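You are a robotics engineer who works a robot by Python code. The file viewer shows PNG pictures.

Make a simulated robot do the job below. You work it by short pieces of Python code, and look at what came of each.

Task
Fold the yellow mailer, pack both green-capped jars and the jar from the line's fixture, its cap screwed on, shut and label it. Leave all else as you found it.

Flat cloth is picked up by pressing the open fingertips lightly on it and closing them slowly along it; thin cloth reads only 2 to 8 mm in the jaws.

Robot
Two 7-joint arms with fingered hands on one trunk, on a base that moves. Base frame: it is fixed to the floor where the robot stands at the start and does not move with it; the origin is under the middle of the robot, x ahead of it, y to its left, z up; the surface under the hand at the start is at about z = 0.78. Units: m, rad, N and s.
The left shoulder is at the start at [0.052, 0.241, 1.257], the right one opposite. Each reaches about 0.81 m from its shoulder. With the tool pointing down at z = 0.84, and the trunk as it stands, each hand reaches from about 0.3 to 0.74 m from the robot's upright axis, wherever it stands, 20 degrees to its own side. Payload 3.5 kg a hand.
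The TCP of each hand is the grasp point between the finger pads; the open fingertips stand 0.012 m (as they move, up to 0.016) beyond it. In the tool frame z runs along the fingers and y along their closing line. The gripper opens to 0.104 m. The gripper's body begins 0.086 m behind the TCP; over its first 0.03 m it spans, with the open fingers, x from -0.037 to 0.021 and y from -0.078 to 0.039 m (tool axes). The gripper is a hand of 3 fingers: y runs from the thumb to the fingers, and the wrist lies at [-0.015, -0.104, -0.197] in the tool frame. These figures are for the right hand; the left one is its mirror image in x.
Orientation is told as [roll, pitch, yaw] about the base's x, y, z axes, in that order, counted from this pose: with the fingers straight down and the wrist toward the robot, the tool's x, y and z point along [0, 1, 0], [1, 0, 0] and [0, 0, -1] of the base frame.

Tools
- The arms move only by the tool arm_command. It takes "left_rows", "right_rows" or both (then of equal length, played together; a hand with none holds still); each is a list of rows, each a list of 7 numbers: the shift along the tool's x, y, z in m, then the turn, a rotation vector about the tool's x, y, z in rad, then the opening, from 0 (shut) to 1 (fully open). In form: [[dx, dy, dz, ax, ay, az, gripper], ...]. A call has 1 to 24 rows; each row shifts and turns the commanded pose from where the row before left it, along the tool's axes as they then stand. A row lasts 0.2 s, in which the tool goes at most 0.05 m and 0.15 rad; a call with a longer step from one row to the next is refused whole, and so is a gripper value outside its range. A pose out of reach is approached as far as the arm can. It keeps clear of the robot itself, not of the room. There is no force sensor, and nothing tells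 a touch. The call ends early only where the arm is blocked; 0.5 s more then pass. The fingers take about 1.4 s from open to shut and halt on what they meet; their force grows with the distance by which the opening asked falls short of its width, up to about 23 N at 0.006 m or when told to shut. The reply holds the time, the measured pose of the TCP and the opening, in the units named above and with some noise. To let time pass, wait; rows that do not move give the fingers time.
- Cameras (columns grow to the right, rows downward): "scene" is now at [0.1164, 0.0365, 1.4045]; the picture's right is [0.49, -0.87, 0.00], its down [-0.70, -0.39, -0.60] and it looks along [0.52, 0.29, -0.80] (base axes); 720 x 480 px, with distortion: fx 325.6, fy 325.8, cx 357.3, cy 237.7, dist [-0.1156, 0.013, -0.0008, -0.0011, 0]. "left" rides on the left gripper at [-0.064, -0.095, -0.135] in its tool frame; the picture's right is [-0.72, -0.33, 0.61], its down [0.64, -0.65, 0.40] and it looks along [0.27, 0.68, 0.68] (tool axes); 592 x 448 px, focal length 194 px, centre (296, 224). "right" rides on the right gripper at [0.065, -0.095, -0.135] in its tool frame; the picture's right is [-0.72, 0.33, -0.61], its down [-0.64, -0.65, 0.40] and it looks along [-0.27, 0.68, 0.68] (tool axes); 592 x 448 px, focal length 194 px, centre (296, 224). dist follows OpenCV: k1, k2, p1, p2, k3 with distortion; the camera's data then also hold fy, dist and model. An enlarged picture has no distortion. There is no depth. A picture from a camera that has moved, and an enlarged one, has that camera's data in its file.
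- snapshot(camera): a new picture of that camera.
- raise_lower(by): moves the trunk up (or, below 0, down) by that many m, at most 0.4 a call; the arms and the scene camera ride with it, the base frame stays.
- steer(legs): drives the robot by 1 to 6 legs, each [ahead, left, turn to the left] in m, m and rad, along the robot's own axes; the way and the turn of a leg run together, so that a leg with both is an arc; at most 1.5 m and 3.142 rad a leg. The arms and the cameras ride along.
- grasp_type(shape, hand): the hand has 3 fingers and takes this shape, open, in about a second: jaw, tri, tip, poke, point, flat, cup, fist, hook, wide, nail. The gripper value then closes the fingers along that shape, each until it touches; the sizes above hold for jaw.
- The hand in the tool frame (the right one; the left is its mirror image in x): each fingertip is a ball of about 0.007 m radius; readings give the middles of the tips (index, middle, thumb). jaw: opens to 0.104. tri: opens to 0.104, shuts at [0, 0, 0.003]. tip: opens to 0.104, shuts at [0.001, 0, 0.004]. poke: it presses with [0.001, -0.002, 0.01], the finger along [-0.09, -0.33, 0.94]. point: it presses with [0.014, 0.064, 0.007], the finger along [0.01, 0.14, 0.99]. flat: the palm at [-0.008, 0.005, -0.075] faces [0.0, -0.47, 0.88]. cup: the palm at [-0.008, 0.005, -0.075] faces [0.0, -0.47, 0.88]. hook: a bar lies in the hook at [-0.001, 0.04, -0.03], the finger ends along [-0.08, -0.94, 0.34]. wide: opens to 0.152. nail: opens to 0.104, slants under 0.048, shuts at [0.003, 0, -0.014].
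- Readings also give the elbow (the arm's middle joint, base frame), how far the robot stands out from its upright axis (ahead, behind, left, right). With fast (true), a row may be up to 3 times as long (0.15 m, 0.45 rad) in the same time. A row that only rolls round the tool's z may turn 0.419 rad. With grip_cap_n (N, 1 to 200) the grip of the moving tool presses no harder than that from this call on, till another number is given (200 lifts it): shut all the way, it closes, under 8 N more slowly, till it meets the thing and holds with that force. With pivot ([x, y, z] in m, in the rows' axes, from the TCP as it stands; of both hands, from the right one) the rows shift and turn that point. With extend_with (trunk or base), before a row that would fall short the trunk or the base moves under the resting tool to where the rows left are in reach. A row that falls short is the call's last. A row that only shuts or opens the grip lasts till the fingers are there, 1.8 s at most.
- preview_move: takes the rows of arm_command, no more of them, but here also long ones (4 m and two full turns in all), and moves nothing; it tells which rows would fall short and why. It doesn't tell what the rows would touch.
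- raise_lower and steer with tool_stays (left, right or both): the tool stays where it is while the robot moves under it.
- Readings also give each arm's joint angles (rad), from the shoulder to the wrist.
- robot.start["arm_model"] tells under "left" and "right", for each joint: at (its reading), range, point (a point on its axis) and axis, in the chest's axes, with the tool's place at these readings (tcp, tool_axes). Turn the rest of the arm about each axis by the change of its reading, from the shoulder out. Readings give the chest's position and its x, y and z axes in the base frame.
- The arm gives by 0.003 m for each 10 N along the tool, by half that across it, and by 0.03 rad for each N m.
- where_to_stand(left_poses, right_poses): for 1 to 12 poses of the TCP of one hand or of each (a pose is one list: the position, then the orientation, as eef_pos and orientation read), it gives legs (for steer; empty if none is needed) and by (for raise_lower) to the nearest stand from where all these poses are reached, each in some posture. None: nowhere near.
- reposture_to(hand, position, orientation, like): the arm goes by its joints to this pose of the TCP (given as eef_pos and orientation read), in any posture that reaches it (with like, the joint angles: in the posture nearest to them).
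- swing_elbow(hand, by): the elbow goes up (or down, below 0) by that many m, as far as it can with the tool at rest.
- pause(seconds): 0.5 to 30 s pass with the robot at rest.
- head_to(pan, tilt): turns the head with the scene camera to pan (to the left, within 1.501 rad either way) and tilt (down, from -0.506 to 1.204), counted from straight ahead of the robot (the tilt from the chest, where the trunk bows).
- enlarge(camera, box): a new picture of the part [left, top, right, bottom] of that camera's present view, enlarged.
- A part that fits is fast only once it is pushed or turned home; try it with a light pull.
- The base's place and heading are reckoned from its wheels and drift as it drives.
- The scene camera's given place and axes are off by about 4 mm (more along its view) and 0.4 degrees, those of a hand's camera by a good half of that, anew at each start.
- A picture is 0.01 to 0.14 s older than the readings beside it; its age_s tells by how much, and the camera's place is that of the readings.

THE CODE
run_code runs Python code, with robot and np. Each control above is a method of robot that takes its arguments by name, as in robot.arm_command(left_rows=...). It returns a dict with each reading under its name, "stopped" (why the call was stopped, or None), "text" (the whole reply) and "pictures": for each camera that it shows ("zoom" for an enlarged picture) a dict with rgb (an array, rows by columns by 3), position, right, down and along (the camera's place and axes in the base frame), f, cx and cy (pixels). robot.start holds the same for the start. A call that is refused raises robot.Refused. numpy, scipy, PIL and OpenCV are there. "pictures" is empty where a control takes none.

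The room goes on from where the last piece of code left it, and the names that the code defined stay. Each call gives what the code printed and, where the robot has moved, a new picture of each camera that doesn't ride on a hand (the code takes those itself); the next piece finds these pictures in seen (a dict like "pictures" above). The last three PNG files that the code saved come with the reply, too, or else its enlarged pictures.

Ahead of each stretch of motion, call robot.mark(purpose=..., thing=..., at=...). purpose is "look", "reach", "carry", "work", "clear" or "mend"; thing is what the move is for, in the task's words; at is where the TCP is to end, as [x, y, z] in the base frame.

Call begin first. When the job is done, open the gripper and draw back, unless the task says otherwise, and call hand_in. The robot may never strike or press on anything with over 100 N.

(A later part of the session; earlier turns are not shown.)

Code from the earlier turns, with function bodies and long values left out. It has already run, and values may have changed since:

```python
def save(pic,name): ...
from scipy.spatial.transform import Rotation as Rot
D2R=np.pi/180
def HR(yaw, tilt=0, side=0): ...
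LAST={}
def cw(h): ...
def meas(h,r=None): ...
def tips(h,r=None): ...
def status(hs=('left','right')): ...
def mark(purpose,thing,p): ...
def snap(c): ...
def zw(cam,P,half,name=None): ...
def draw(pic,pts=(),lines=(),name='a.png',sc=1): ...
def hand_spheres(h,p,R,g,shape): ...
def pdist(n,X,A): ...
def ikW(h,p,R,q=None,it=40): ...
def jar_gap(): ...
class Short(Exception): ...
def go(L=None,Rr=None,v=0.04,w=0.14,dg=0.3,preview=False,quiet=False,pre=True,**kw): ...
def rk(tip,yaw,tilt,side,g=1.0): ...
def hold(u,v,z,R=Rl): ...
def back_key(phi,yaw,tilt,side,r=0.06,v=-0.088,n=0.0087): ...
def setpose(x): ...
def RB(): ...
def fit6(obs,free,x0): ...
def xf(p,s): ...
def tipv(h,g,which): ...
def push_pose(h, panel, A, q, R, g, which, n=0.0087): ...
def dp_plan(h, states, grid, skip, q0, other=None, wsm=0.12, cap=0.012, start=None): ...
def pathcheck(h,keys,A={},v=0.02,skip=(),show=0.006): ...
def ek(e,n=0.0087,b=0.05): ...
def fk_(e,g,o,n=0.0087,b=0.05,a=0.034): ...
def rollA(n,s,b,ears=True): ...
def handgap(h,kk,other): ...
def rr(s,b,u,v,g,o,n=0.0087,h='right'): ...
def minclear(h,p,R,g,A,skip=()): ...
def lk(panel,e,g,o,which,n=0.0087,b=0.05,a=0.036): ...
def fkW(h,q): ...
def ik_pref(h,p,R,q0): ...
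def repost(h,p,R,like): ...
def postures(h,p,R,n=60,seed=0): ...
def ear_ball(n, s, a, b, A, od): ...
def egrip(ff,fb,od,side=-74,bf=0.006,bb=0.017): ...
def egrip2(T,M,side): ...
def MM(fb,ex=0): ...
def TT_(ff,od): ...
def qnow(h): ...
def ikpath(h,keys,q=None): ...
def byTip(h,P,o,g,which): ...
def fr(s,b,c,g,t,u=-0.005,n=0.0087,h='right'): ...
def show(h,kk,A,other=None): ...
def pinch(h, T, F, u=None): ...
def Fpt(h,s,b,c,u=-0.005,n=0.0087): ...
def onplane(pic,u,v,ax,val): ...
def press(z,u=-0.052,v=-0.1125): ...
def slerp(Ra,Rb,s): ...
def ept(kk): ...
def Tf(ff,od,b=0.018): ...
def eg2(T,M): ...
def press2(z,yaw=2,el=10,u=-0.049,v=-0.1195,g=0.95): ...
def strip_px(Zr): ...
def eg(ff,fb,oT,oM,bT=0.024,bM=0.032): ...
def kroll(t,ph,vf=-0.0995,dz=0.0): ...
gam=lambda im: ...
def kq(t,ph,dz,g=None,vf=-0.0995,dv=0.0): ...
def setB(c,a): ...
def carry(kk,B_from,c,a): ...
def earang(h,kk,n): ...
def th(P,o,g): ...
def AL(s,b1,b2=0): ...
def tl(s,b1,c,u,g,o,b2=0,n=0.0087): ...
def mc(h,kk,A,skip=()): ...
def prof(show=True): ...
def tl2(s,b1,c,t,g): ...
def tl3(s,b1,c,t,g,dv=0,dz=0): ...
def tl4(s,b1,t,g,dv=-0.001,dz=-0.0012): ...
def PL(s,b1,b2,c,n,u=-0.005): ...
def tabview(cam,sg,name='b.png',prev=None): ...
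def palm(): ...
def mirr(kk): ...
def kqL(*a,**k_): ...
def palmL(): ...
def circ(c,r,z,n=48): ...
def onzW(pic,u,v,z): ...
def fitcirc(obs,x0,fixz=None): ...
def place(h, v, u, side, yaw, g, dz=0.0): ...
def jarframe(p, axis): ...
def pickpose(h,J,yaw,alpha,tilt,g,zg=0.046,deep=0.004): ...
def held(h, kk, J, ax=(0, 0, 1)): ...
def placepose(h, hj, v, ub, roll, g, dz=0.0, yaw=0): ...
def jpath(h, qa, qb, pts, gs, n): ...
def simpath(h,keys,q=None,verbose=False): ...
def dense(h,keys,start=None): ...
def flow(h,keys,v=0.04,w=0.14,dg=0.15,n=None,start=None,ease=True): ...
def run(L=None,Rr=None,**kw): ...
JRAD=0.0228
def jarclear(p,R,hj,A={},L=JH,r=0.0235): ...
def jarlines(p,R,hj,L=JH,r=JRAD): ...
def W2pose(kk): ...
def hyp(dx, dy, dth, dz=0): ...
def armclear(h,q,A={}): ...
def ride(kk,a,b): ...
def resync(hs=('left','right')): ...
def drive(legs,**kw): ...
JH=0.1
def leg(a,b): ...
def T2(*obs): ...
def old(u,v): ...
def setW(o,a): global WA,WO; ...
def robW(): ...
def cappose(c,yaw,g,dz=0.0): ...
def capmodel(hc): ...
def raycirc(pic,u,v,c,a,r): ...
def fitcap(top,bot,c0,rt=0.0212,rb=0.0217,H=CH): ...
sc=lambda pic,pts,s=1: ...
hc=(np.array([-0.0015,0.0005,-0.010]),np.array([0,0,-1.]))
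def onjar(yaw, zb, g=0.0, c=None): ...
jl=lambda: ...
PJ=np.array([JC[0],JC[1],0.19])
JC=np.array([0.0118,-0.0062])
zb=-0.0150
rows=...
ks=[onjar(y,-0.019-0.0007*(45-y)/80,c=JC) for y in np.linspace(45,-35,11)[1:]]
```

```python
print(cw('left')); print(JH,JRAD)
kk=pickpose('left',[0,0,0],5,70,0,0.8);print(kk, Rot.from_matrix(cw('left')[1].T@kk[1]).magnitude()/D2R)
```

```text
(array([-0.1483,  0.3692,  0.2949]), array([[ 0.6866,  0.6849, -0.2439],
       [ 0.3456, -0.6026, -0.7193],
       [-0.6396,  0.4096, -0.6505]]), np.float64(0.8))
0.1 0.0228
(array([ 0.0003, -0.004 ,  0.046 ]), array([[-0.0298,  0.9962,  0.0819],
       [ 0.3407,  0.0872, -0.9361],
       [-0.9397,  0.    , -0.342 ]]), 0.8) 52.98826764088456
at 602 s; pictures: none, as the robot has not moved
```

```python
pR,RR=meas('right')
Jb=np.array([0.0125,-0.0045,0.125])   # jar bottom centre now
hjR=(np.array([hc[0][0],hc[0][1],(RR.T@(Jb-pR))[2]]),np.array([0,0,-1.]))
print(hjR)
def capped(J,yaw,g=0.0):
    R=HR(yaw);return (np.array(J)-R@hjR[0],R,g)
for J in ([-0.06,0.08,0.27],[-0.03,0.05,0.27],[-0.09,0.10,0.27],[-0.05,0.14,0.27]):
    print('J',J)
    for yl in (-40,-20,0,20):
        kl=pickpose('left',J,yl,70,0,0.8)
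        q,e,m=ikW('left',kl[0],kl[1],qnow('left'),it=100)
        kl0=(kl[0],kl[1],0.42)
        print(' yl',yl,np.round(q,2),'%.4f %.2f'%(e,m),[ (y,round(1000*handgap('left',kl0,capped(J,y,0.38)))) for y in (125,90,60,30,0,-35,-60)])
    q=qnow('right');o=[]
    for y in range(-35,136,10):
        k=capped(J,y);q,e,m=ikW('right',k[0],k[1],q);o.append(round(m,2) if e<1e-3 else -1)
    print(' right margins',o)
```

```text
(array([-0.0015,  0.0005,  0.0921]), array([ 0.,  0., -1.]))
J [-0.06, 0.08, 0.27]
 yl -40 [ 1.42  0.14 -1.93  1.04  0.06  0.77  2.59] 0.0000 0.41 [(125, 16), (90, 18), (60, 18), (30, 17), (0, 17), (-35, 17), (-60, 19)]
 yl -20 [ 1.42  0.33 -1.91  1.5   0.56  0.2   2.14] 0.0000 0.65 [(125, 17), (90, 17), (60, 18), (30, 16), (0, 18), (-35, 19), (-60, 17)]
 yl 0 [ 0.85  0.38 -1.26  1.78  0.38 -0.44  1.87] 0.0000 0.73 [(125, 17), (90, 19), (60, 17), (30, 18), (0, 17), (-35, 18), (-60, 18)]
 yl 20 [ 0.48  0.18 -1.02  1.92 -0.14 -0.81  1.97] 0.0000 0.58 [(125, 18), (90, 17), (60, 17), (30, 17), (0, 19), (-35, 18), (-60, 23)]
 right margins [-1, np.float64(0.17), np.float64(0.34), np.float64(0.32), np.float64(0.3), np.float64(0.29), np.float64(0.29), np.float64(0.32), np.float64(0.36), np.float64(0.41), np.float64(0.47), np.float64(0.55), np.float64(0.63), np.float64(0.72), np.float64(0.68), np.float64(0.58), np.float64(0.49), np.float64(0.4)]
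J [-0.03, 0.05, 0.27]
 yl -40 [ 1.33 -0.05 -1.77  0.69 -0.15  0.92  2.71] 0.0000 0.30 [(125, 16), (90, 18), (60, 18), (30, 17), (0, 17), (-35, 17), (-60, 19)]
 yl -20 [ 1.44  0.18 -1.95  1.29  0.55  0.27  2.23] 0.0000 0.58 [(125, 17), (90, 17), (60, 18), (30, 16), (0, 18), (-35, 19), (-60, 17)]
 yl 0 [ 0.91  0.25 -1.29  1.61  0.42 -0.4   1.85] 0.0000 0.66 [(125, 17), (90, 19), (60, 17), (30, 18), (0, 17), (-35, 18), (-60, 18)]
 yl 20 [ 0.55  0.07 -1.03  1.74 -0.15 -0.77  1.98] 0.0000 0.47 [(125, 18), (90, 17), (60, 17), (30, 17), (0, 19), (-35, 18), (-60, 23)]
 right margins [-1, np.float64(0.25), np.float64(0.39), np.float64(0.38), np.float64(0.36), np.float64(0.36), np.float64(0.37), np.float64(0.41), np.float64(0.45), np.float64(0.51), np.float64(0.59), np.float64(0.67), np.float64(0.76), np.float64(0.71), np.float64(0.61), np.float64(0.51), np.float64(0.42), np.float64(0.33)]
J [-0.09, 0.1, 0.27]
 yl -40 [ 1.47  0.27 -1.99  1.27  0.14  0.68  2.51] 0.0000 0.50 [(125, 16), (90, 18), (60, 18), (30, 17), (0, 17), (-35, 17), (-60, 19)]
 yl -20 [ 1.38  0.45 -1.87  1.66  0.57  0.13  2.06] 0.0000 0.69 [(125, 17), (90, 17), (60, 18), (30, 16), (0, 18), (-35, 19), (-60, 17)]
 yl 0 [ 0.78  0.47 -1.24  1.93  0.33 -0.47  1.89] 0.0000 0.59 [(125, 17), (90, 19), (60, 17), (30, 18), (0, 17), (-35, 18), (-60, 18)]
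 yl 20 [ 0.41  0.26 -1.01  2.05 -0.16 -0.84  1.97] 0.0000 0.46 [(125, 18), (90, 17), (60, 17), (30, 17), (0, 19), (-35, 18), (-60, 23)]
 right margins [-1, -1, -1, -1, -1, -1, -1, -1, np.float64(0.26), np.float64(0.31), np.float64(0.37), np.float64(0.44), np.float64(0.52), np.float64(0.6), np.float64(0.67), np.float64(0.6), np.float64(0.53), np.float64(0.45)]
J [-0.05, 0.14, 0.27]
 yl -40 [ 1.4   0.26 -1.88  1.03 -0.02  0.89  2.61] 0.0000 0.39 [(125, 16), (90, 18), (60, 18), (30, 17), (0, 17), (-35, 17), (-60, 19)]
 yl -20 [ 1.46  0.45 -1.96  1.5   0.44  0.33  2.26] 0.0000 0.60 [(125, 17), (90, 17), (60, 18), (30, 16), (0, 18), (-35, 19), (-60, 17)]
 yl 0 [ 0.94  0.56 -1.34  1.81  0.49 -0.3   1.87] 0.0000 0.71 [(125, 17), (90, 19), (60, 17), (30, 18), (0, 17), (-35, 18), (-60, 18)]
 yl 20 [ 0.5   0.36 -0.96  1.98 -0.01 -0.74  1.96] 0.0000 0.53 [(125, 18), (90, 17), (60, 17), (30, 17), (0, 19), (-35, 18), (-60, 23)]
 right margins [-1, -1, -1, -1, -1, -1, np.float64(0.0), np.float64(0.22), np.float64(0.45), np.float64(0.53), np.float64(0.59), np.float64(0.66), np.float64(0.74), np.float64(0.72), np.float64(0.66), np.float64(0.58), np.float64(0.49), np.float64(0.41)]
at 602 s; pictures: none, as the robot has not moved
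```

```python
JH0=np.array([-0.03,0.05,0.27])
mark('carry','jar from the fixture',capped(JH0,110)[0])
p0,R0,g0=cw('right')
r=run(None,[(p0+[0,0,0.005],R0,0),(p0+[0,0,0.010],R0,0),(p0+[0,0,0.016],R0,0)])
z0=zw('left',PJ,26,'j_left1.png');print(LAST['right_fingertips'])
```

```text
right W [ 0.0123 -0.0019  0.2297] err mm [0.1 2.8 0.9] rot err [ 0.001 -0.001  0.003] open 0.0345 q [ 0.66  0.41 -0.7   1.83  0.05 -1.91  1.32]
[[0.006, 0.0237, 0.004], [-0.0109, 0.0247, 0.0027], [-0.0002, -0.0248, 0.002]]
at 603 s; pictures: scene, j_left1.png
```

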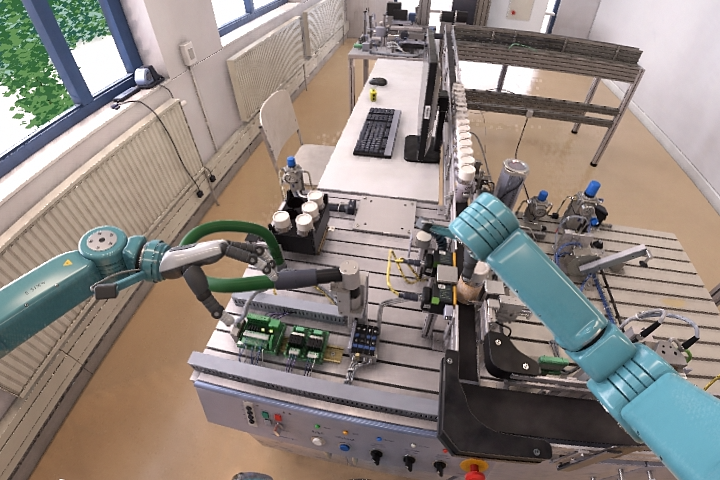

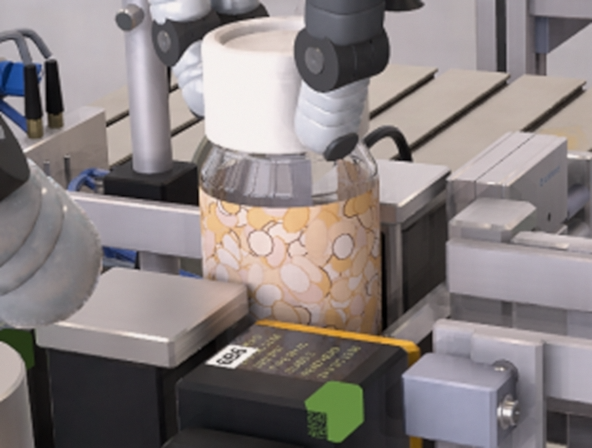

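```python
p0,R0,g0=cw('right')
Jn=p0+R0@hjR[0]
keysR=[capped(Jn+[0,0.002,0.02],-35),capped(Jn+[0,0.003,0.06],-28),capped(Jn+[-0.005,0.012,0.10],10),capped([-0.02,0.035,0.265],60),capped(JH0,115)]
rowsR=flow('right',keysR,v=0.025,w=0.14)
simpath('right',rowsR);print(len(rowsR))
kl=pickpose('left',JH0,-8,70,0,0.8)
kpre=(kl[0]-0.075*kl[1][:,2],kl[1],0.8)
pl,Rl,_=cw('left')
kmid=(0.5*(pl+kpre[0])+[0,0.02,0.012],slerp(Rl,kl[1],0.6),0.8)
n=len(rowsR)
rowsL=[cw('left')]*8+flow('left',[kmid,kpre],n=n-8)
q=simpath('left',rowsL)
print([round(1000*handgap('left',a,b)) for a,b in zip(rowsL,rowsR)])
qq=qnow('left')
for k in rowsL[::3]:
    qq,e,m=ikW('left',k[0],k[1],qq);S,_=hand_spheres('left',np.array(k[0]),k[1],k[2],'jaw');pt=fkW('left',qq)[2]
    print(np.round(k[0],3),'low %.3f'%(S[:,2]-S[:,3]).min(),'elbow',np.round(pt[3],2),'wrist',np.round(pt[5],2))
o=run(rowsL,rowsR,preview=True)
```

```text
margin 0.05 err 0.0000 maxstep 0.20 end [ 1.38  0.71 -1.18  1.48  1.95 -1.5  -1.11]
22
margin 0.67 err 0.0000 maxstep 0.13 end [ 1.34  0.46 -1.71  1.6   0.99 -0.02  1.68]
[222, 229, 239, 245, 254, 265, 279, 293, 296, 288, 258, 229, 201, 175, 151, 129, 109, 91, 75, 62, 54, 52]
[-0.148  0.369  0.295] low 0.266 elbow [-0.42  0.66  0.44] wrist [-0.16  0.58  0.37]
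[-0.148  0.369  0.295] low 0.266 elbow [-0.42  0.66  0.45] wrist [-0.16  0.58  0.37]
[-0.148  0.369  0.295] low 0.266 elbow [-0.42  0.66  0.46] wrist [-0.16  0.58  0.37]
[-0.132  0.342  0.304] low 0.277 elbow [-0.4   0.66  0.46] wrist [-0.15  0.55  0.37]
[-0.099  0.287  0.322] low 0.301 elbow [-0.36  0.64  0.48] wrist [-0.14  0.5   0.38]
[-0.07   0.229  0.333] low 0.316 elbow [-0.32  0.62  0.49] wrist [-0.13  0.44  0.39]
[-0.043  0.167  0.338] low 0.321 elbow [-0.28  0.58  0.49] wrist [-0.11  0.37  0.39]
[-0.021  0.116  0.342] low 0.321 elbow [-0.26  0.54  0.47] wrist [-0.1   0.32  0.39]
22 rows; every row is in reach
at 603 s; pictures: scene
```

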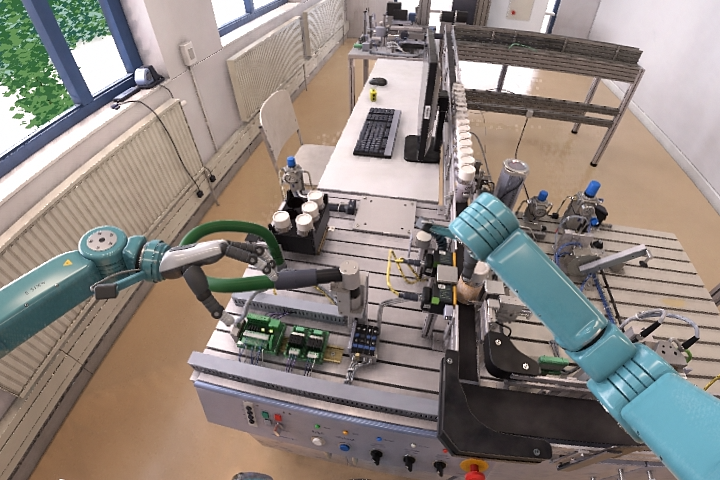

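```python
mark('carry','jar from the fixture',rowsR[-1][0])
r=run(rowsL,rowsR)
pR,RR=meas('right');Jn=pR+RR@hjR[0];print(Jn)
zl=snap('left');save(zl,'l.png')
z1=zw('scene',Jn+[0,0,0.05],50,'j_scene0.png')
```

```text
left W [-0.0217  0.1156  0.3439] err mm [-1.  -0.3  2.2] rot err [-0.001  0.003  0.001] open 0.0825 q [ 1.37  0.46 -1.75  1.6  -0.34 -0.02  3.03]
right W [-0.0324  0.0509  0.3626] err mm [-1.3  2.   0.5] rot err [ 0.004 -0.001  0.   ] open 0.0343 q [ 1.11  0.55 -0.7   1.48  1.66 -1.78 -1.04]
[-0.0312  0.0524  0.2705]
at 608 s; pictures: scene, l.png, j_scene0.png
```

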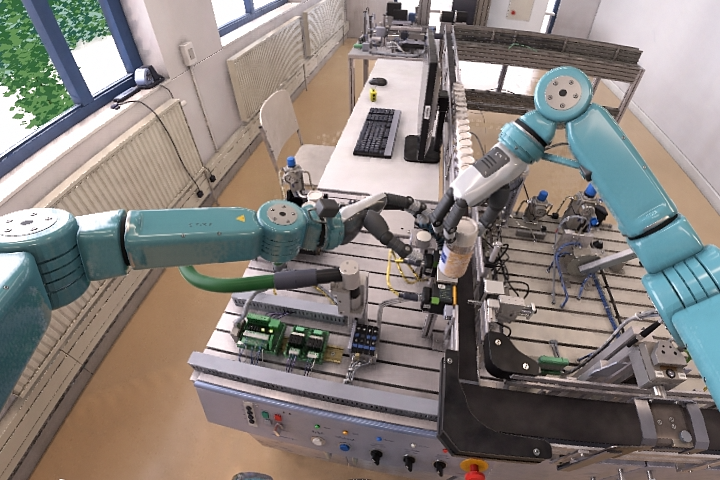

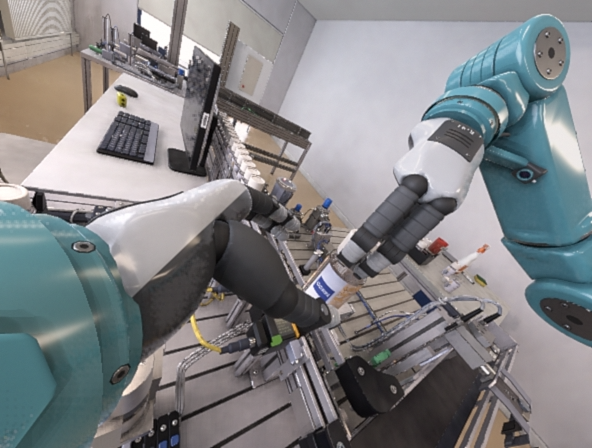

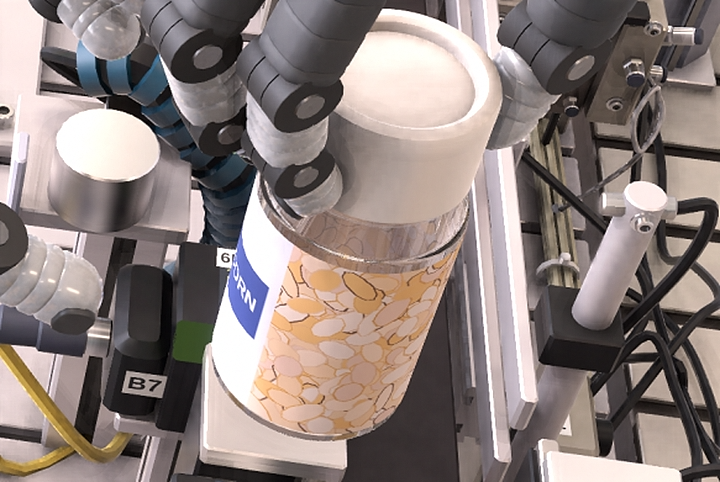

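```python
kl=pickpose('left',Jn,-4,70,0,0.8)
rowsL=flow('left',[kl],v=0.02)
simpath('left',rowsL,verbose=True)
o=run(rowsL,None,preview=True)
```

```text
[-0.022  0.107  0.339] [ 1.33  0.44 -1.71  1.6   0.34 -0.04  2.32] 0.0000 0.68
[-0.025  0.091  0.332] [ 1.24  0.41 -1.61  1.6   0.57 -0.12  2.01] 0.0000 0.81
[-0.027  0.074  0.326] [ 1.12  0.36 -1.49  1.59  0.66 -0.21  1.81] 0.0000 0.76
[-0.03   0.057  0.32 ] [ 1.01  0.3  -1.37  1.58  0.67 -0.29  1.69] 0.0000 0.70
[-0.032  0.048  0.317] [ 0.94  0.27 -1.3   1.57  0.68 -0.34  1.6 ] 0.0000 0.67
margin 0.67 err 0.0000 maxstep 0.71 end [ 0.94  0.27 -1.3   1.57  0.68 -0.34  1.6 ]
5 rows; every row is in reach
at 608 s; pictures: scene
```

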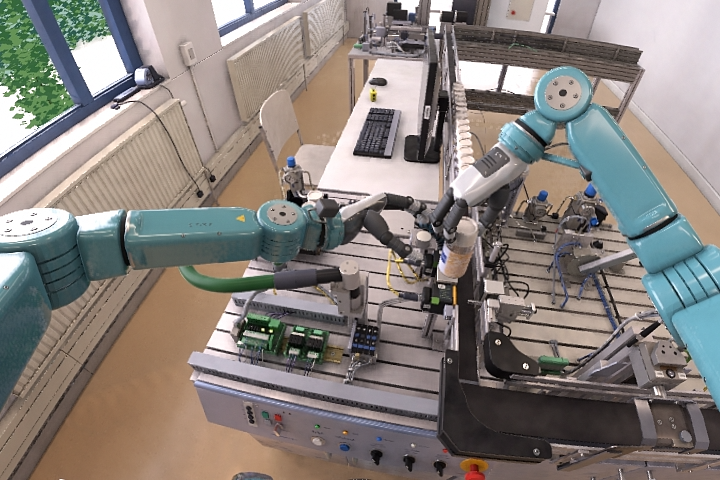

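```python
L3=jarlines(pR,RR,hjR,L=0.1015,r=0.0235)
draw(z1,lines=L3,name='a.png')
zl=zw('left',Jn+[0,0,0.05],50);draw(zl,lines=L3,name='b.png')
zr=zw('right',Jn+[0,0,0.05],50);draw(zr,lines=L3,name='c.png')
```

```text
at 608 s; pictures: a.png, b.png, c.png
```

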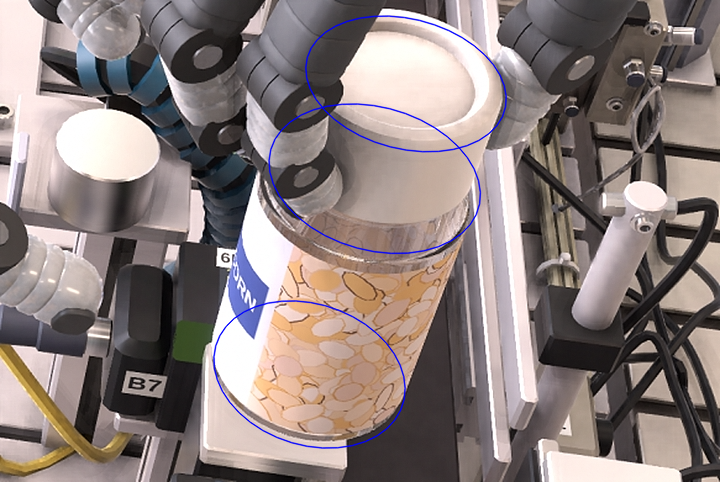

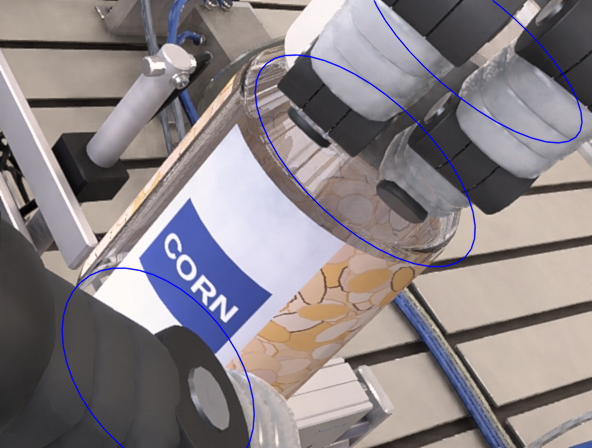

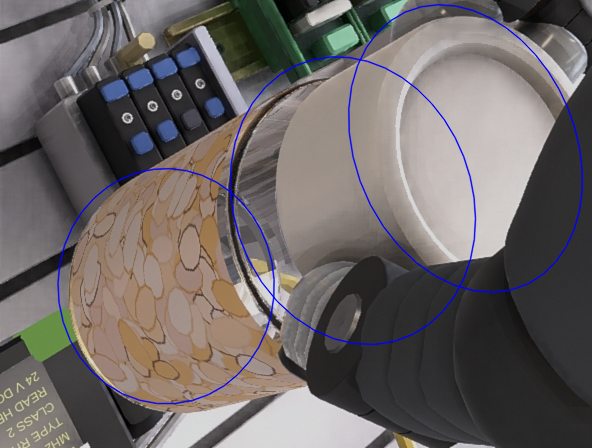

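```python
kl=pickpose('left',Jn+[0.001,0.0005,0],-4,70,0,0.8,deep=0.003)
rowsL=flow('left',[kl],v=0.018)
mark('reach','jar from the fixture',kl[0])
r=run(rowsL,None)
z1=zw('scene',Jn+[0,0,0.05],50,'j_scene0.png');zr=zw('right',Jn+[0,0,0.05],60,'r.png')
print(tips('left'))
```

```text
left W [-0.0304  0.0499  0.3186] err mm [ 0.1 -0.   2.1] rot err [-0.002 -0.001  0.   ] open 0.0825 q [ 1.24  0.29 -1.68  1.57 -0.06 -0.22  2.67]
[[ 0.0165  0.0414  0.3227]
 [ 0.017   0.0461  0.3071]
 [-0.0806  0.0495  0.3171]]
at 609 s; pictures: scene, j_scene0.png, r.png
```

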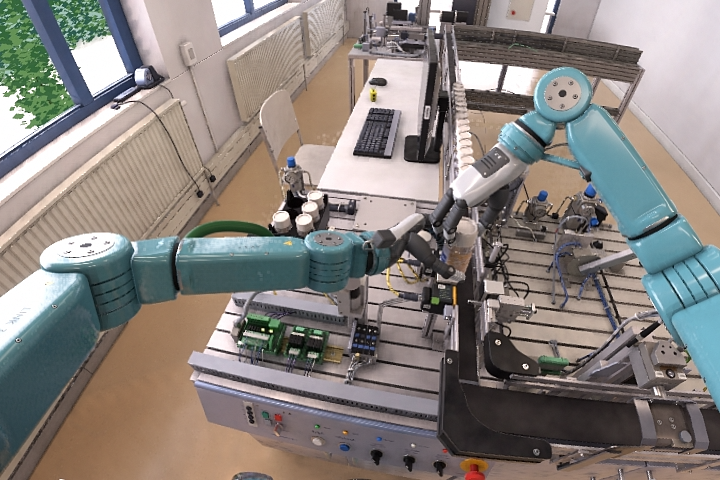

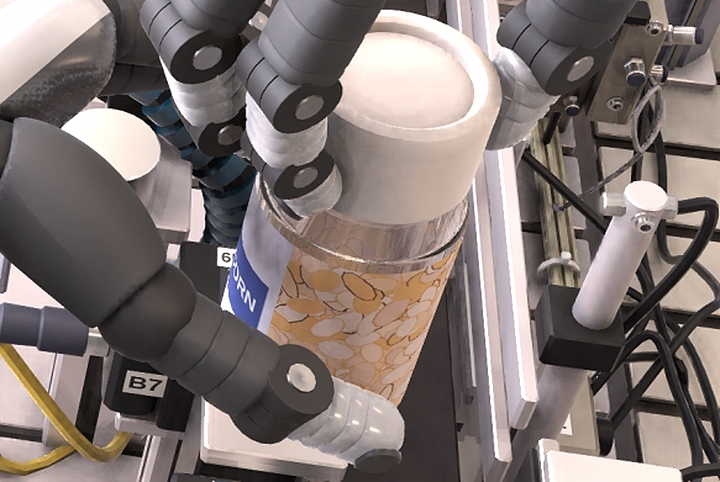

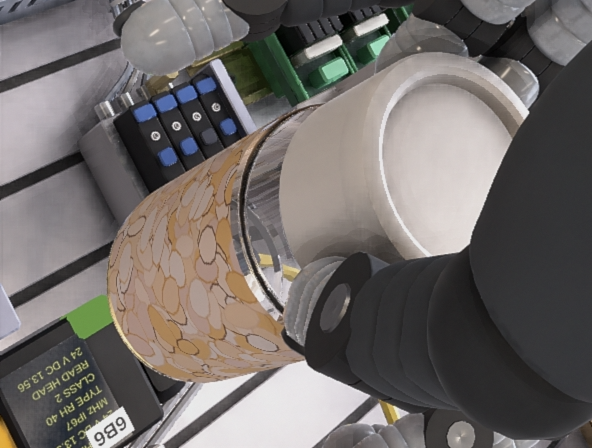

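```python
k=cw('left')
mark('work','cap of the jar from the fixture',capped(JH0,45)[0])
r=run([(k[0],k[1],0.0)],None);status();print(LAST['left_fingertips'],LAST['right_fingertips'])
z1=zw('scene',Jn+[0,0,0.05],50,'j_scene0.png')
zl=zw('left',Jn+[0,0,0.06],70,'l0.png')
```

```text
left W [-0.0304  0.0498  0.3187] err mm [ 0.  -0.1  2.2] rot err [-0.002 -0.001  0.   ] open 0.0384 q [ 1.24  0.29 -1.68  1.57 -0.06 -0.22  2.67]
left W [-0.0304  0.0498  0.3187] err mm [ 0.  -0.1  2.2] rot err [-0.002 -0.001  0.   ] open 0.0384 q [ 1.24  0.29 -1.68  1.57 -0.06 -0.22  2.67]
right W [-0.0326  0.0514  0.3625] err mm [-1.4  2.5  0.4] rot err [0.002 0.002 0.   ] open 0.0341 q [ 1.11  0.55 -0.7   1.48  1.65 -1.78 -1.04]
[[-0.0055, 0.0247, 0.0034], [0.0112, 0.0264, 0.0034], [-0.0002, -0.0277, 0.0035]] [[0.006, 0.0237, 0.004], [-0.0107, 0.0244, 0.0038], [0.0001, -0.0249, 0.0034]]
at 612 s; pictures: scene, j_scene0.png, l0.png
```

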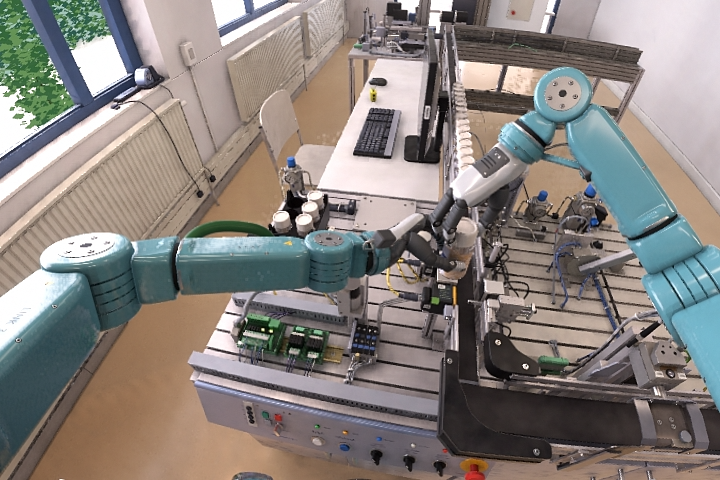

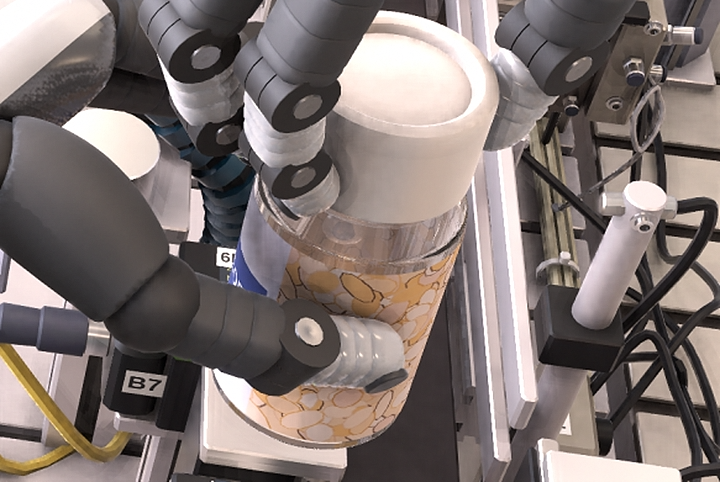

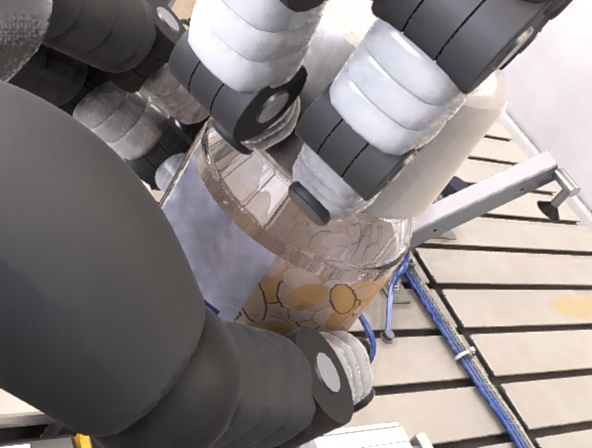

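```python
def turn(y0,y1,dz0,dz1,J=None):
    J=JH0 if J is None else J
    n=int(np.ceil(abs(y1-y0)/8));ks=[capped(J+[0,0,dz0+(dz1-dz0)*s],y0+(y1-y0)*s) for s in np.linspace(0,1,n+1)[1:]]
    mark('work','cap of the jar from the fixture',ks[-1][0]);r=run(None,ks,quiet=True);status();print(LAST['left_fingertips'],LAST['right_fingertips'])
turn(115,55,0,-0.0005)
z1=zw('scene',Jn+[0,0,0.05],50,'j_scene0.png')
zl=zw('left',Jn+[0,0,0.06],70,'l1.png')
```

```text
left W [-0.03    0.0493  0.3182] err mm [ 0.5 -0.6  1.7] rot err [-0.002  0.    -0.005] open 0.0359 q [ 1.24  0.29 -1.68  1.57 -0.06 -0.22  2.67]
right W [-0.0331  0.054   0.362 ] err mm [-1.6  3.6  0.4] rot err [-0.002  0.     0.003] open 0.0335 q [ 0.93  0.72 -0.65  2.    1.15 -1.49  0.11]
[[-0.0055, 0.0247, 0.0034], [0.0112, 0.0264, 0.0034], [-0.0002, -0.0271, 0.0026]] [[0.0081, 0.0221, 0.004], [-0.0114, 0.0247, 0.0032], [-0.0006, -0.0255, 0.0025]]
at 614 s; pictures: scene, j_scene0.png, l1.png
```

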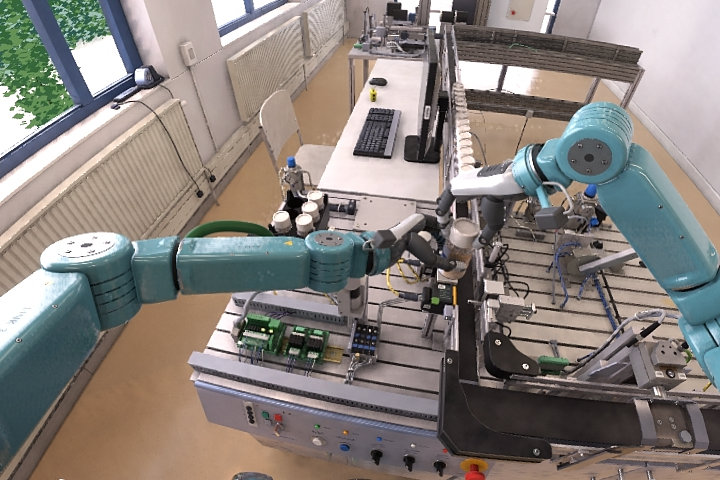

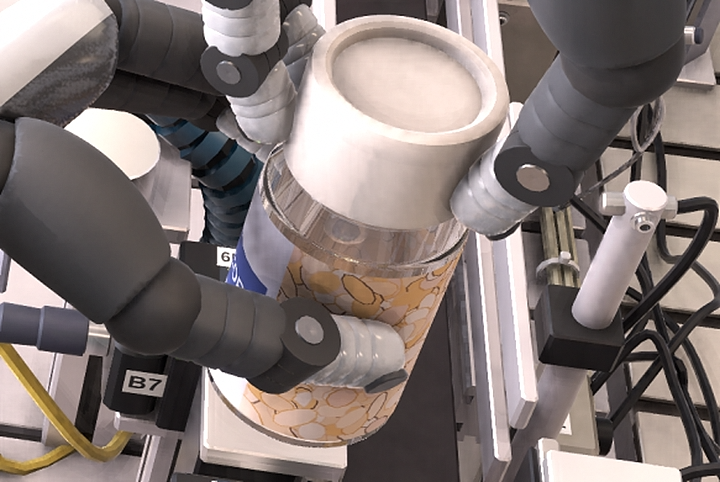

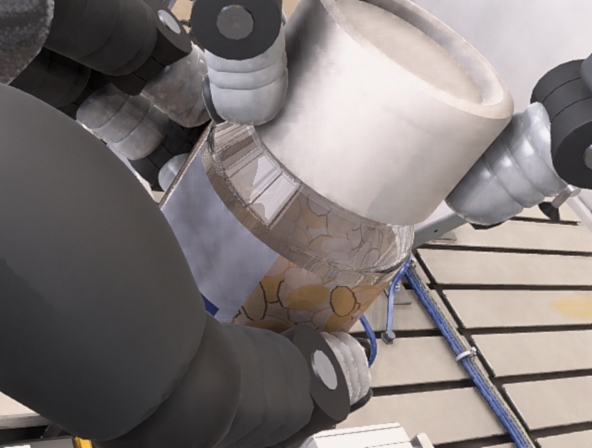

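```python
JH0=JH0+[0.0005,-0.001,0]
turn(55,15,-0.0005,-0.0008)
z1=zw('scene',Jn+[0,0,0.05],50,'j_scene0.png')
zl=zw('left',Jn+[0,0,0.06],70,'l1.png')
```

```text
left W [-0.03    0.0492  0.3183] err mm [ 0.4 -0.7  1.8] rot err [-0.     0.    -0.005] open 0.0359 q [ 1.24  0.29 -1.68  1.57 -0.06 -0.22  2.67]
right W [-0.0311  0.054   0.3615] err mm [-0.7  3.7  0.2] rot err [ 0.003 -0.001  0.002] open 0.0335 q [ 0.94  0.62 -0.74  2.16  0.69 -1.79  0.86]
[[-0.0055, 0.0247, 0.0034], [0.0112, 0.0264, 0.0034], [0.0012, -0.0268, 0.0031]] [[0.0068, 0.0235, 0.004], [-0.0114, 0.0247, 0.0032], [-0.0004, -0.0264, 0.0034]]
at 615 s; pictures: scene, j_scene0.png, l1.png
```

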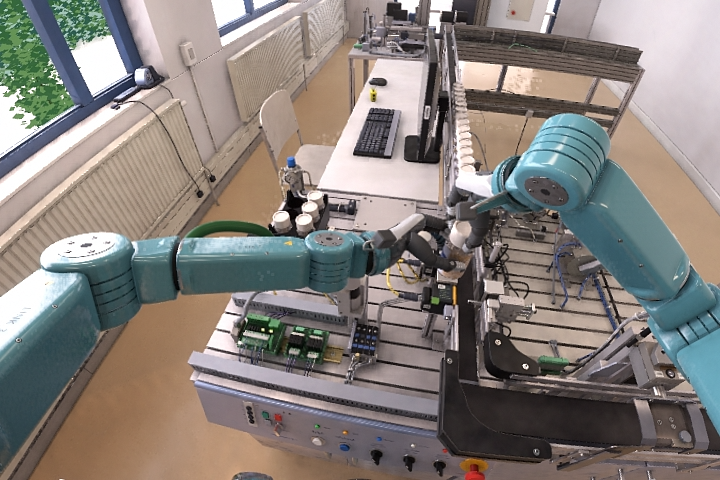

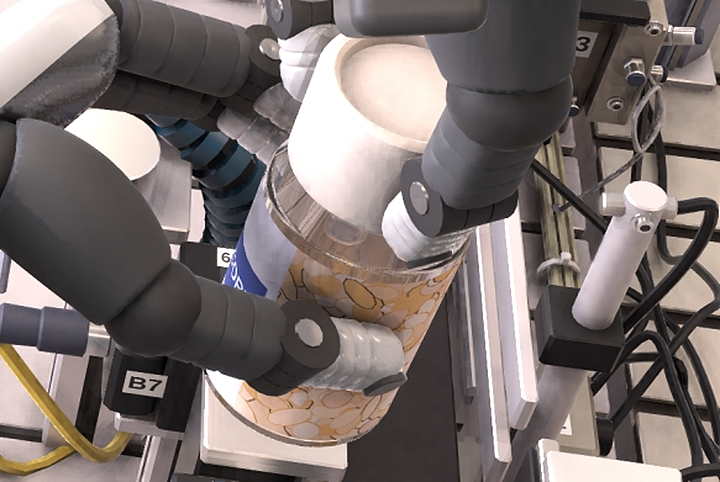

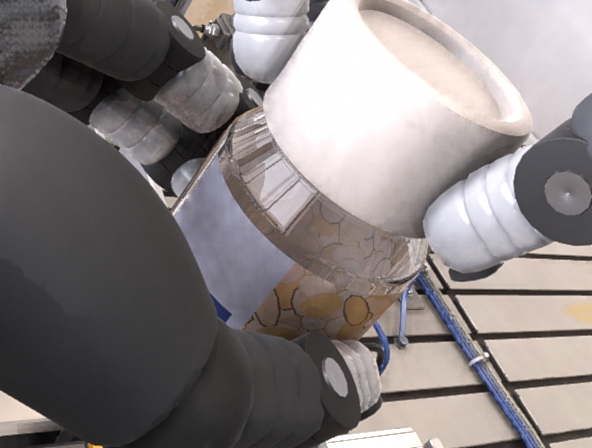

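```python
turn(15,-17,-0.0008,-0.001)
z1=zw('scene',Jn+[0,0,0.05],50,'j_scene0.png')
zl=zw('left',Jn+[0,0,0.06],70,'l1.png')
```

```text
left W [-0.0305  0.0491  0.3182] err mm [-0.1 -0.8  1.7] rot err [-0.001 -0.003 -0.007] open 0.0354 q [ 1.23  0.29 -1.68  1.57 -0.07 -0.22  2.67]
right W [-0.032   0.0539  0.3617] err mm [-2.5  3.3  0.6] rot err [ 0.    -0.003  0.004] open 0.0338 q [ 1.25  0.59 -1.13  2.09  0.71 -2.01  1.58]
[[-0.0068, 0.0236, 0.0043], [0.0112, 0.0264, 0.0034], [0.0017, -0.0282, 0.003]] [[0.0068, 0.0235, 0.004], [-0.012, 0.0257, 0.0034], [-0.001, -0.0259, 0.0035]]
at 616 s; pictures: scene, j_scene0.png, l1.png
```

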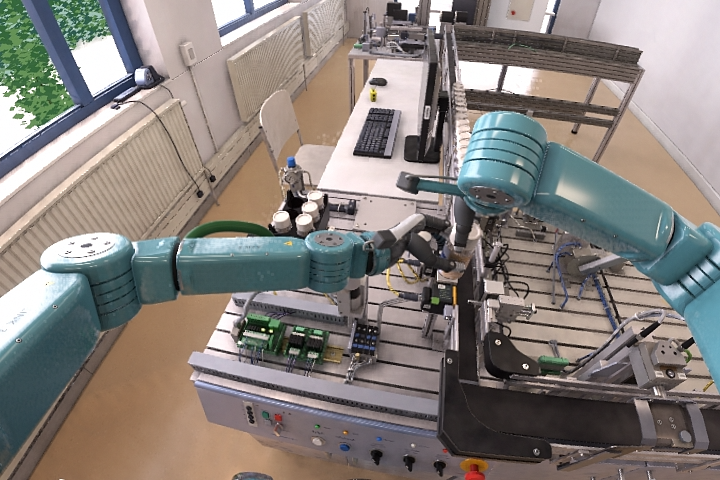

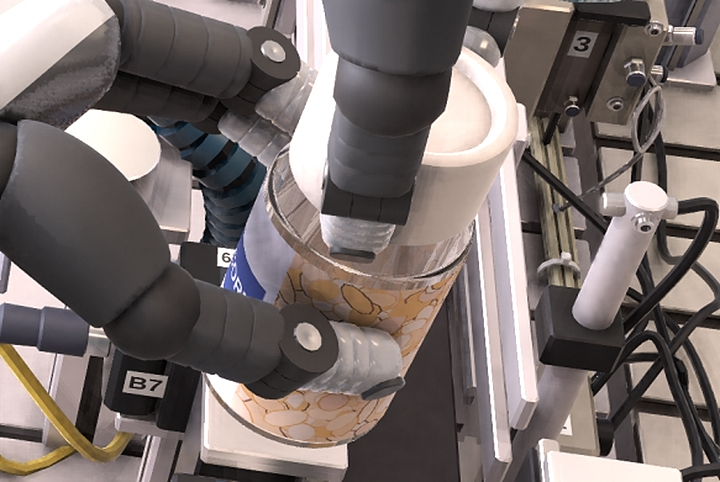

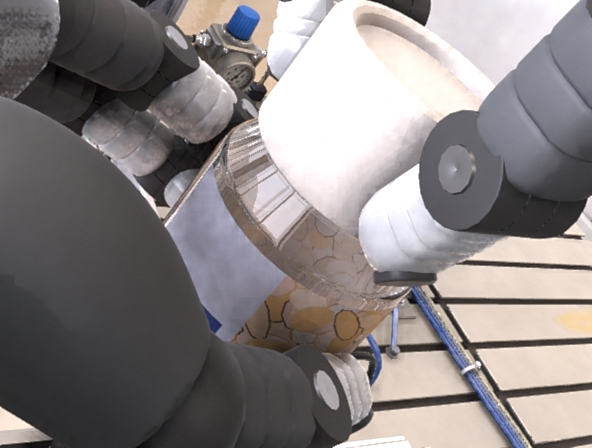

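```python
J1=JH0+[0,-0.001,-0.0008]
rows=[capped(J1,-17,0.45),capped(J1,-17,0.56),capped(J1,-17,0.56)]+[capped(J1,y,0.56) for y in np.linspace(-17,105,16)[1:]]
mark('work','cap of the jar from the fixture',rows[-1][0])
r=run(None,rows);status();print(LAST['left_fingertips'])
z1=zw('scene',Jn+[0,0,0.05],50);zl=zw('left',Jn+[0,0,0.06],70);zr=zw('right',Jn+[0,0,0.06],60)
pR,RR=meas('right');L3=jarlines(pR,RR,hjR,L=0.1015,r=0.0235)
draw(z1,lines=L3,name='a.png');draw(zl,lines=L3,name='b.png');draw(zr,lines=L3,name='c.png')
```

```text
right W [-0.0313  0.0497  0.361 ] err mm [-0.5  2.6 -0.3] rot err [ 0.002 -0.003  0.004] open 0.0588 q [ 1.28  0.74 -1.05  1.58  1.84 -1.46 -0.91]
left W [-0.0292  0.05    0.3187] err mm [1.3 0.2 2.2] rot err [-0.002 -0.001 -0.004] open 0.0344 q [ 1.24  0.3  -1.68  1.57 -0.06 -0.22  2.67]
right W [-0.0313  0.0497  0.361 ] err mm [-0.5  2.6 -0.3] rot err [ 0.002 -0.003  0.004] open 0.0588 q [ 1.28  0.74 -1.05  1.58  1.84 -1.46 -0.91]
[[-0.0068, 0.0236, 0.0043], [0.0106, 0.0251, 0.0043], [0.0009, -0.0265, 0.0032]]
at 621 s; pictures: scene, a.png, b.png, c.png
```

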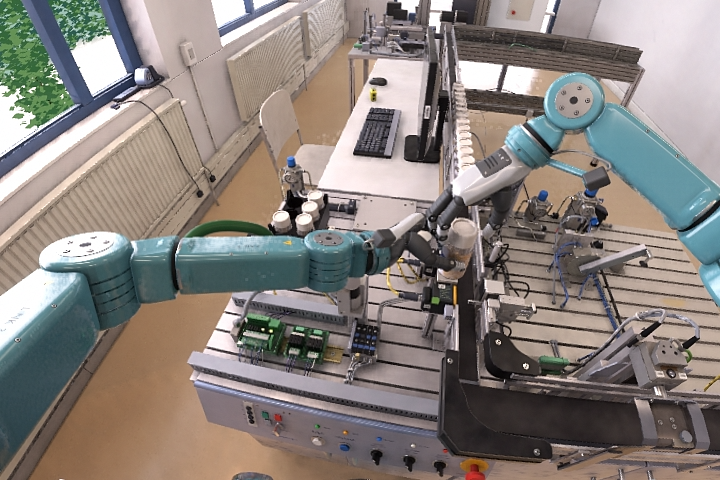

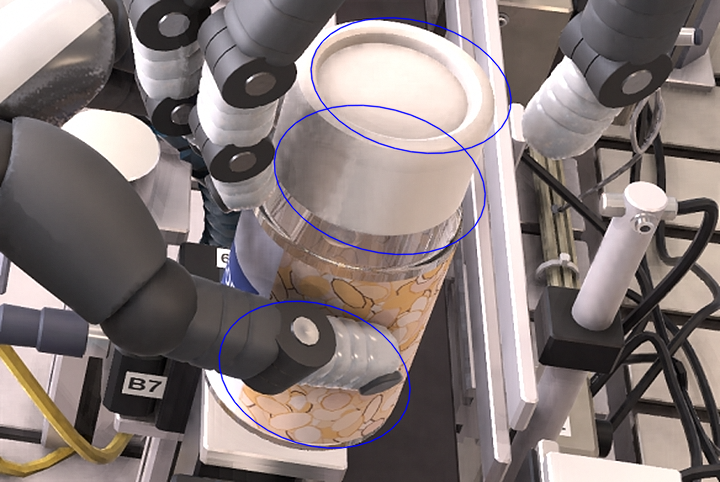

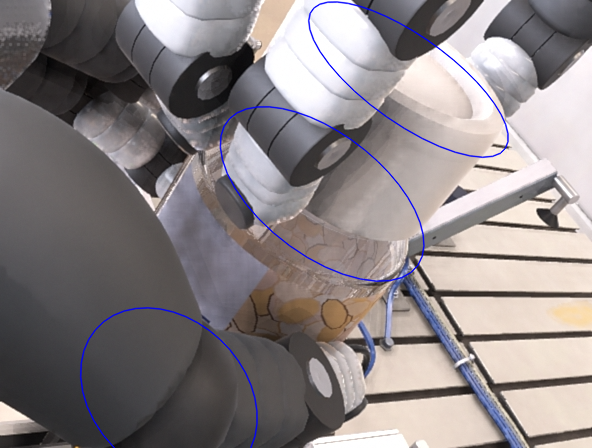

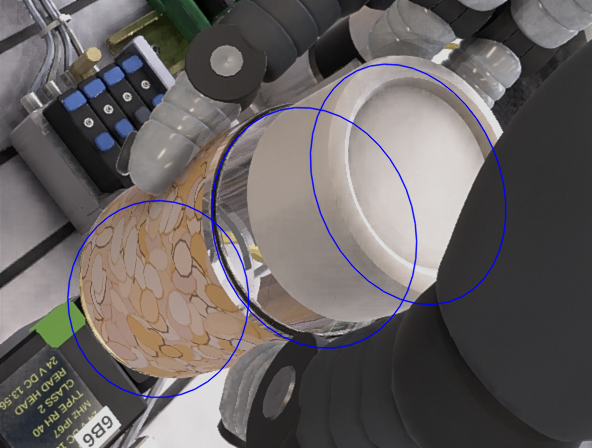

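```python
JH0=np.array([-0.0295,0.051,0.2692])
r=run(None,[capped(JH0,105,0.5),capped(JH0,105,0.0)]);status()
zl=zw('left',Jn+[0,0,0.06],70,'l0.png')
turn(105,65,0,-0.0003)
z1=zw('scene',Jn+[0,0,0.05],50,'j_scene0.png')
zl=zw('left',Jn+[0,0,0.06],70,'l1.png')
```

```text
right W [-0.0323  0.0533  0.3621] err mm [-1.5  3.1  0.8] rot err [ 0.002 -0.003  0.004] open 0.0352 q [ 1.28  0.74 -1.05  1.58  1.83 -1.46 -0.9 ]
left W [-0.0291  0.0498  0.3187] err mm [ 1.4 -0.   2.2] rot err [-0.002 -0.001 -0.004] open 0.0344 q [ 1.24  0.3  -1.68  1.57 -0.06 -0.22  2.67]
right W [-0.0323  0.0533  0.3621] err mm [-1.5  3.1  0.8] rot err [ 0.002 -0.003  0.004] open 0.0352 q [ 1.28  0.74 -1.05  1.58  1.83 -1.46 -0.9 ]
left W [-0.0328  0.0461  0.3183] err mm [-2.4 -3.7  1.8] rot err [-0.004  0.004 -0.017] open 0.033 q [ 1.24  0.29 -1.69  1.56 -0.06 -0.22  2.67]
right W [-0.0322  0.0565  0.3639] err mm [-1.2  5.3  2.9] rot err [ 0.007 -0.001  0.012] open 0.0332 q [ 1.27  0.9  -1.11  1.93  1.46 -1.17 -0.04]
[[-0.0068, 0.0223, 0.0036], [0.0105, 0.0245, 0.0042], [0.0, -0.0233, 0.0017]] [[0.007, 0.0232, 0.0042], [-0.0107, 0.0254, 0.0047], [0.001, -0.0248, 0.0029]]
at 625 s; pictures: scene, l0.png, j_scene0.png, l1.png
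```

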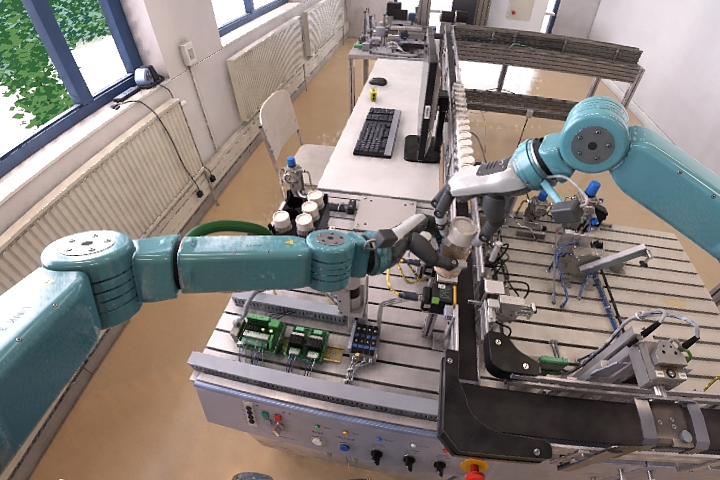

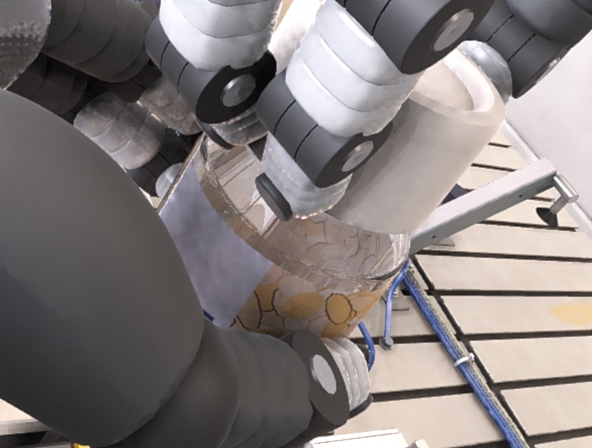

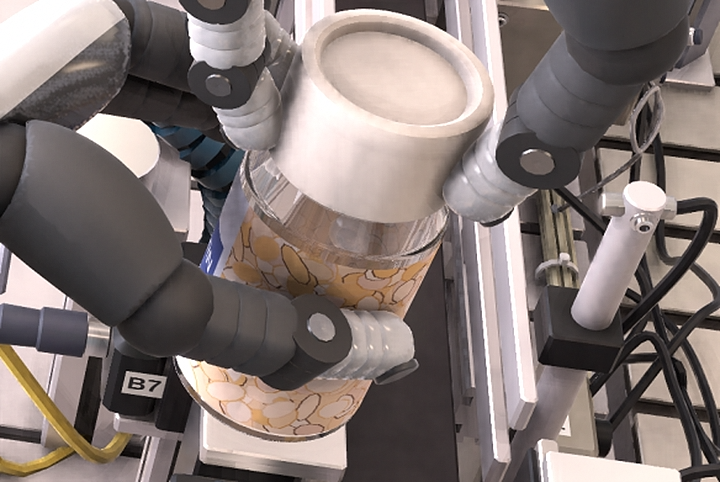

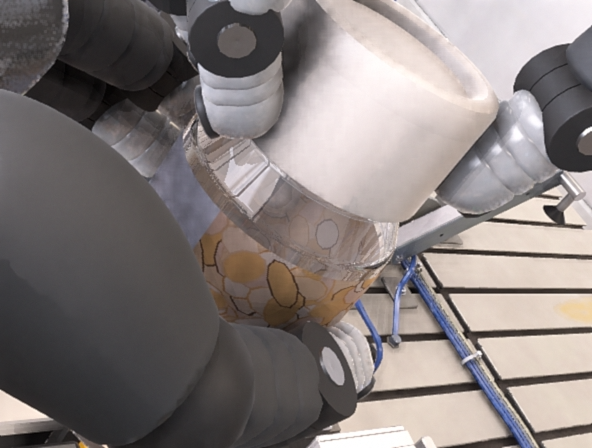

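```python
z1=zw('scene',Jn+[0,0,0.05],50);zl=zw('left',Jn+[0,0,0.06],70);zr=zw('right',Jn+[0,0,0.06],60)
pR,RR=meas('right');L3=jarlines(pR,RR,hjR,L=0.1015,r=0.0235)
draw(z1,lines=L3,name='a.png');draw(zl,lines=L3,name='b.png');draw(zr,lines=L3,name='c.png')
pL,RL=meas('left');print(held('left',(pL,RL),pR+RR@hjR[0]))
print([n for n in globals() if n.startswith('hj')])
for n in globals().copy():
    if n.startswith('hj'): print(n,globals()[n])
```

```text
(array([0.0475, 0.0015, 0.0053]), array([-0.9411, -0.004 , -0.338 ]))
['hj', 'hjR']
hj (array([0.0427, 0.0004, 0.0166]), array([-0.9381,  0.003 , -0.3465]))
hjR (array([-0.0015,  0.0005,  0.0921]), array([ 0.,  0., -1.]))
at 625 s; pictures: a.png, b.png, c.png
```

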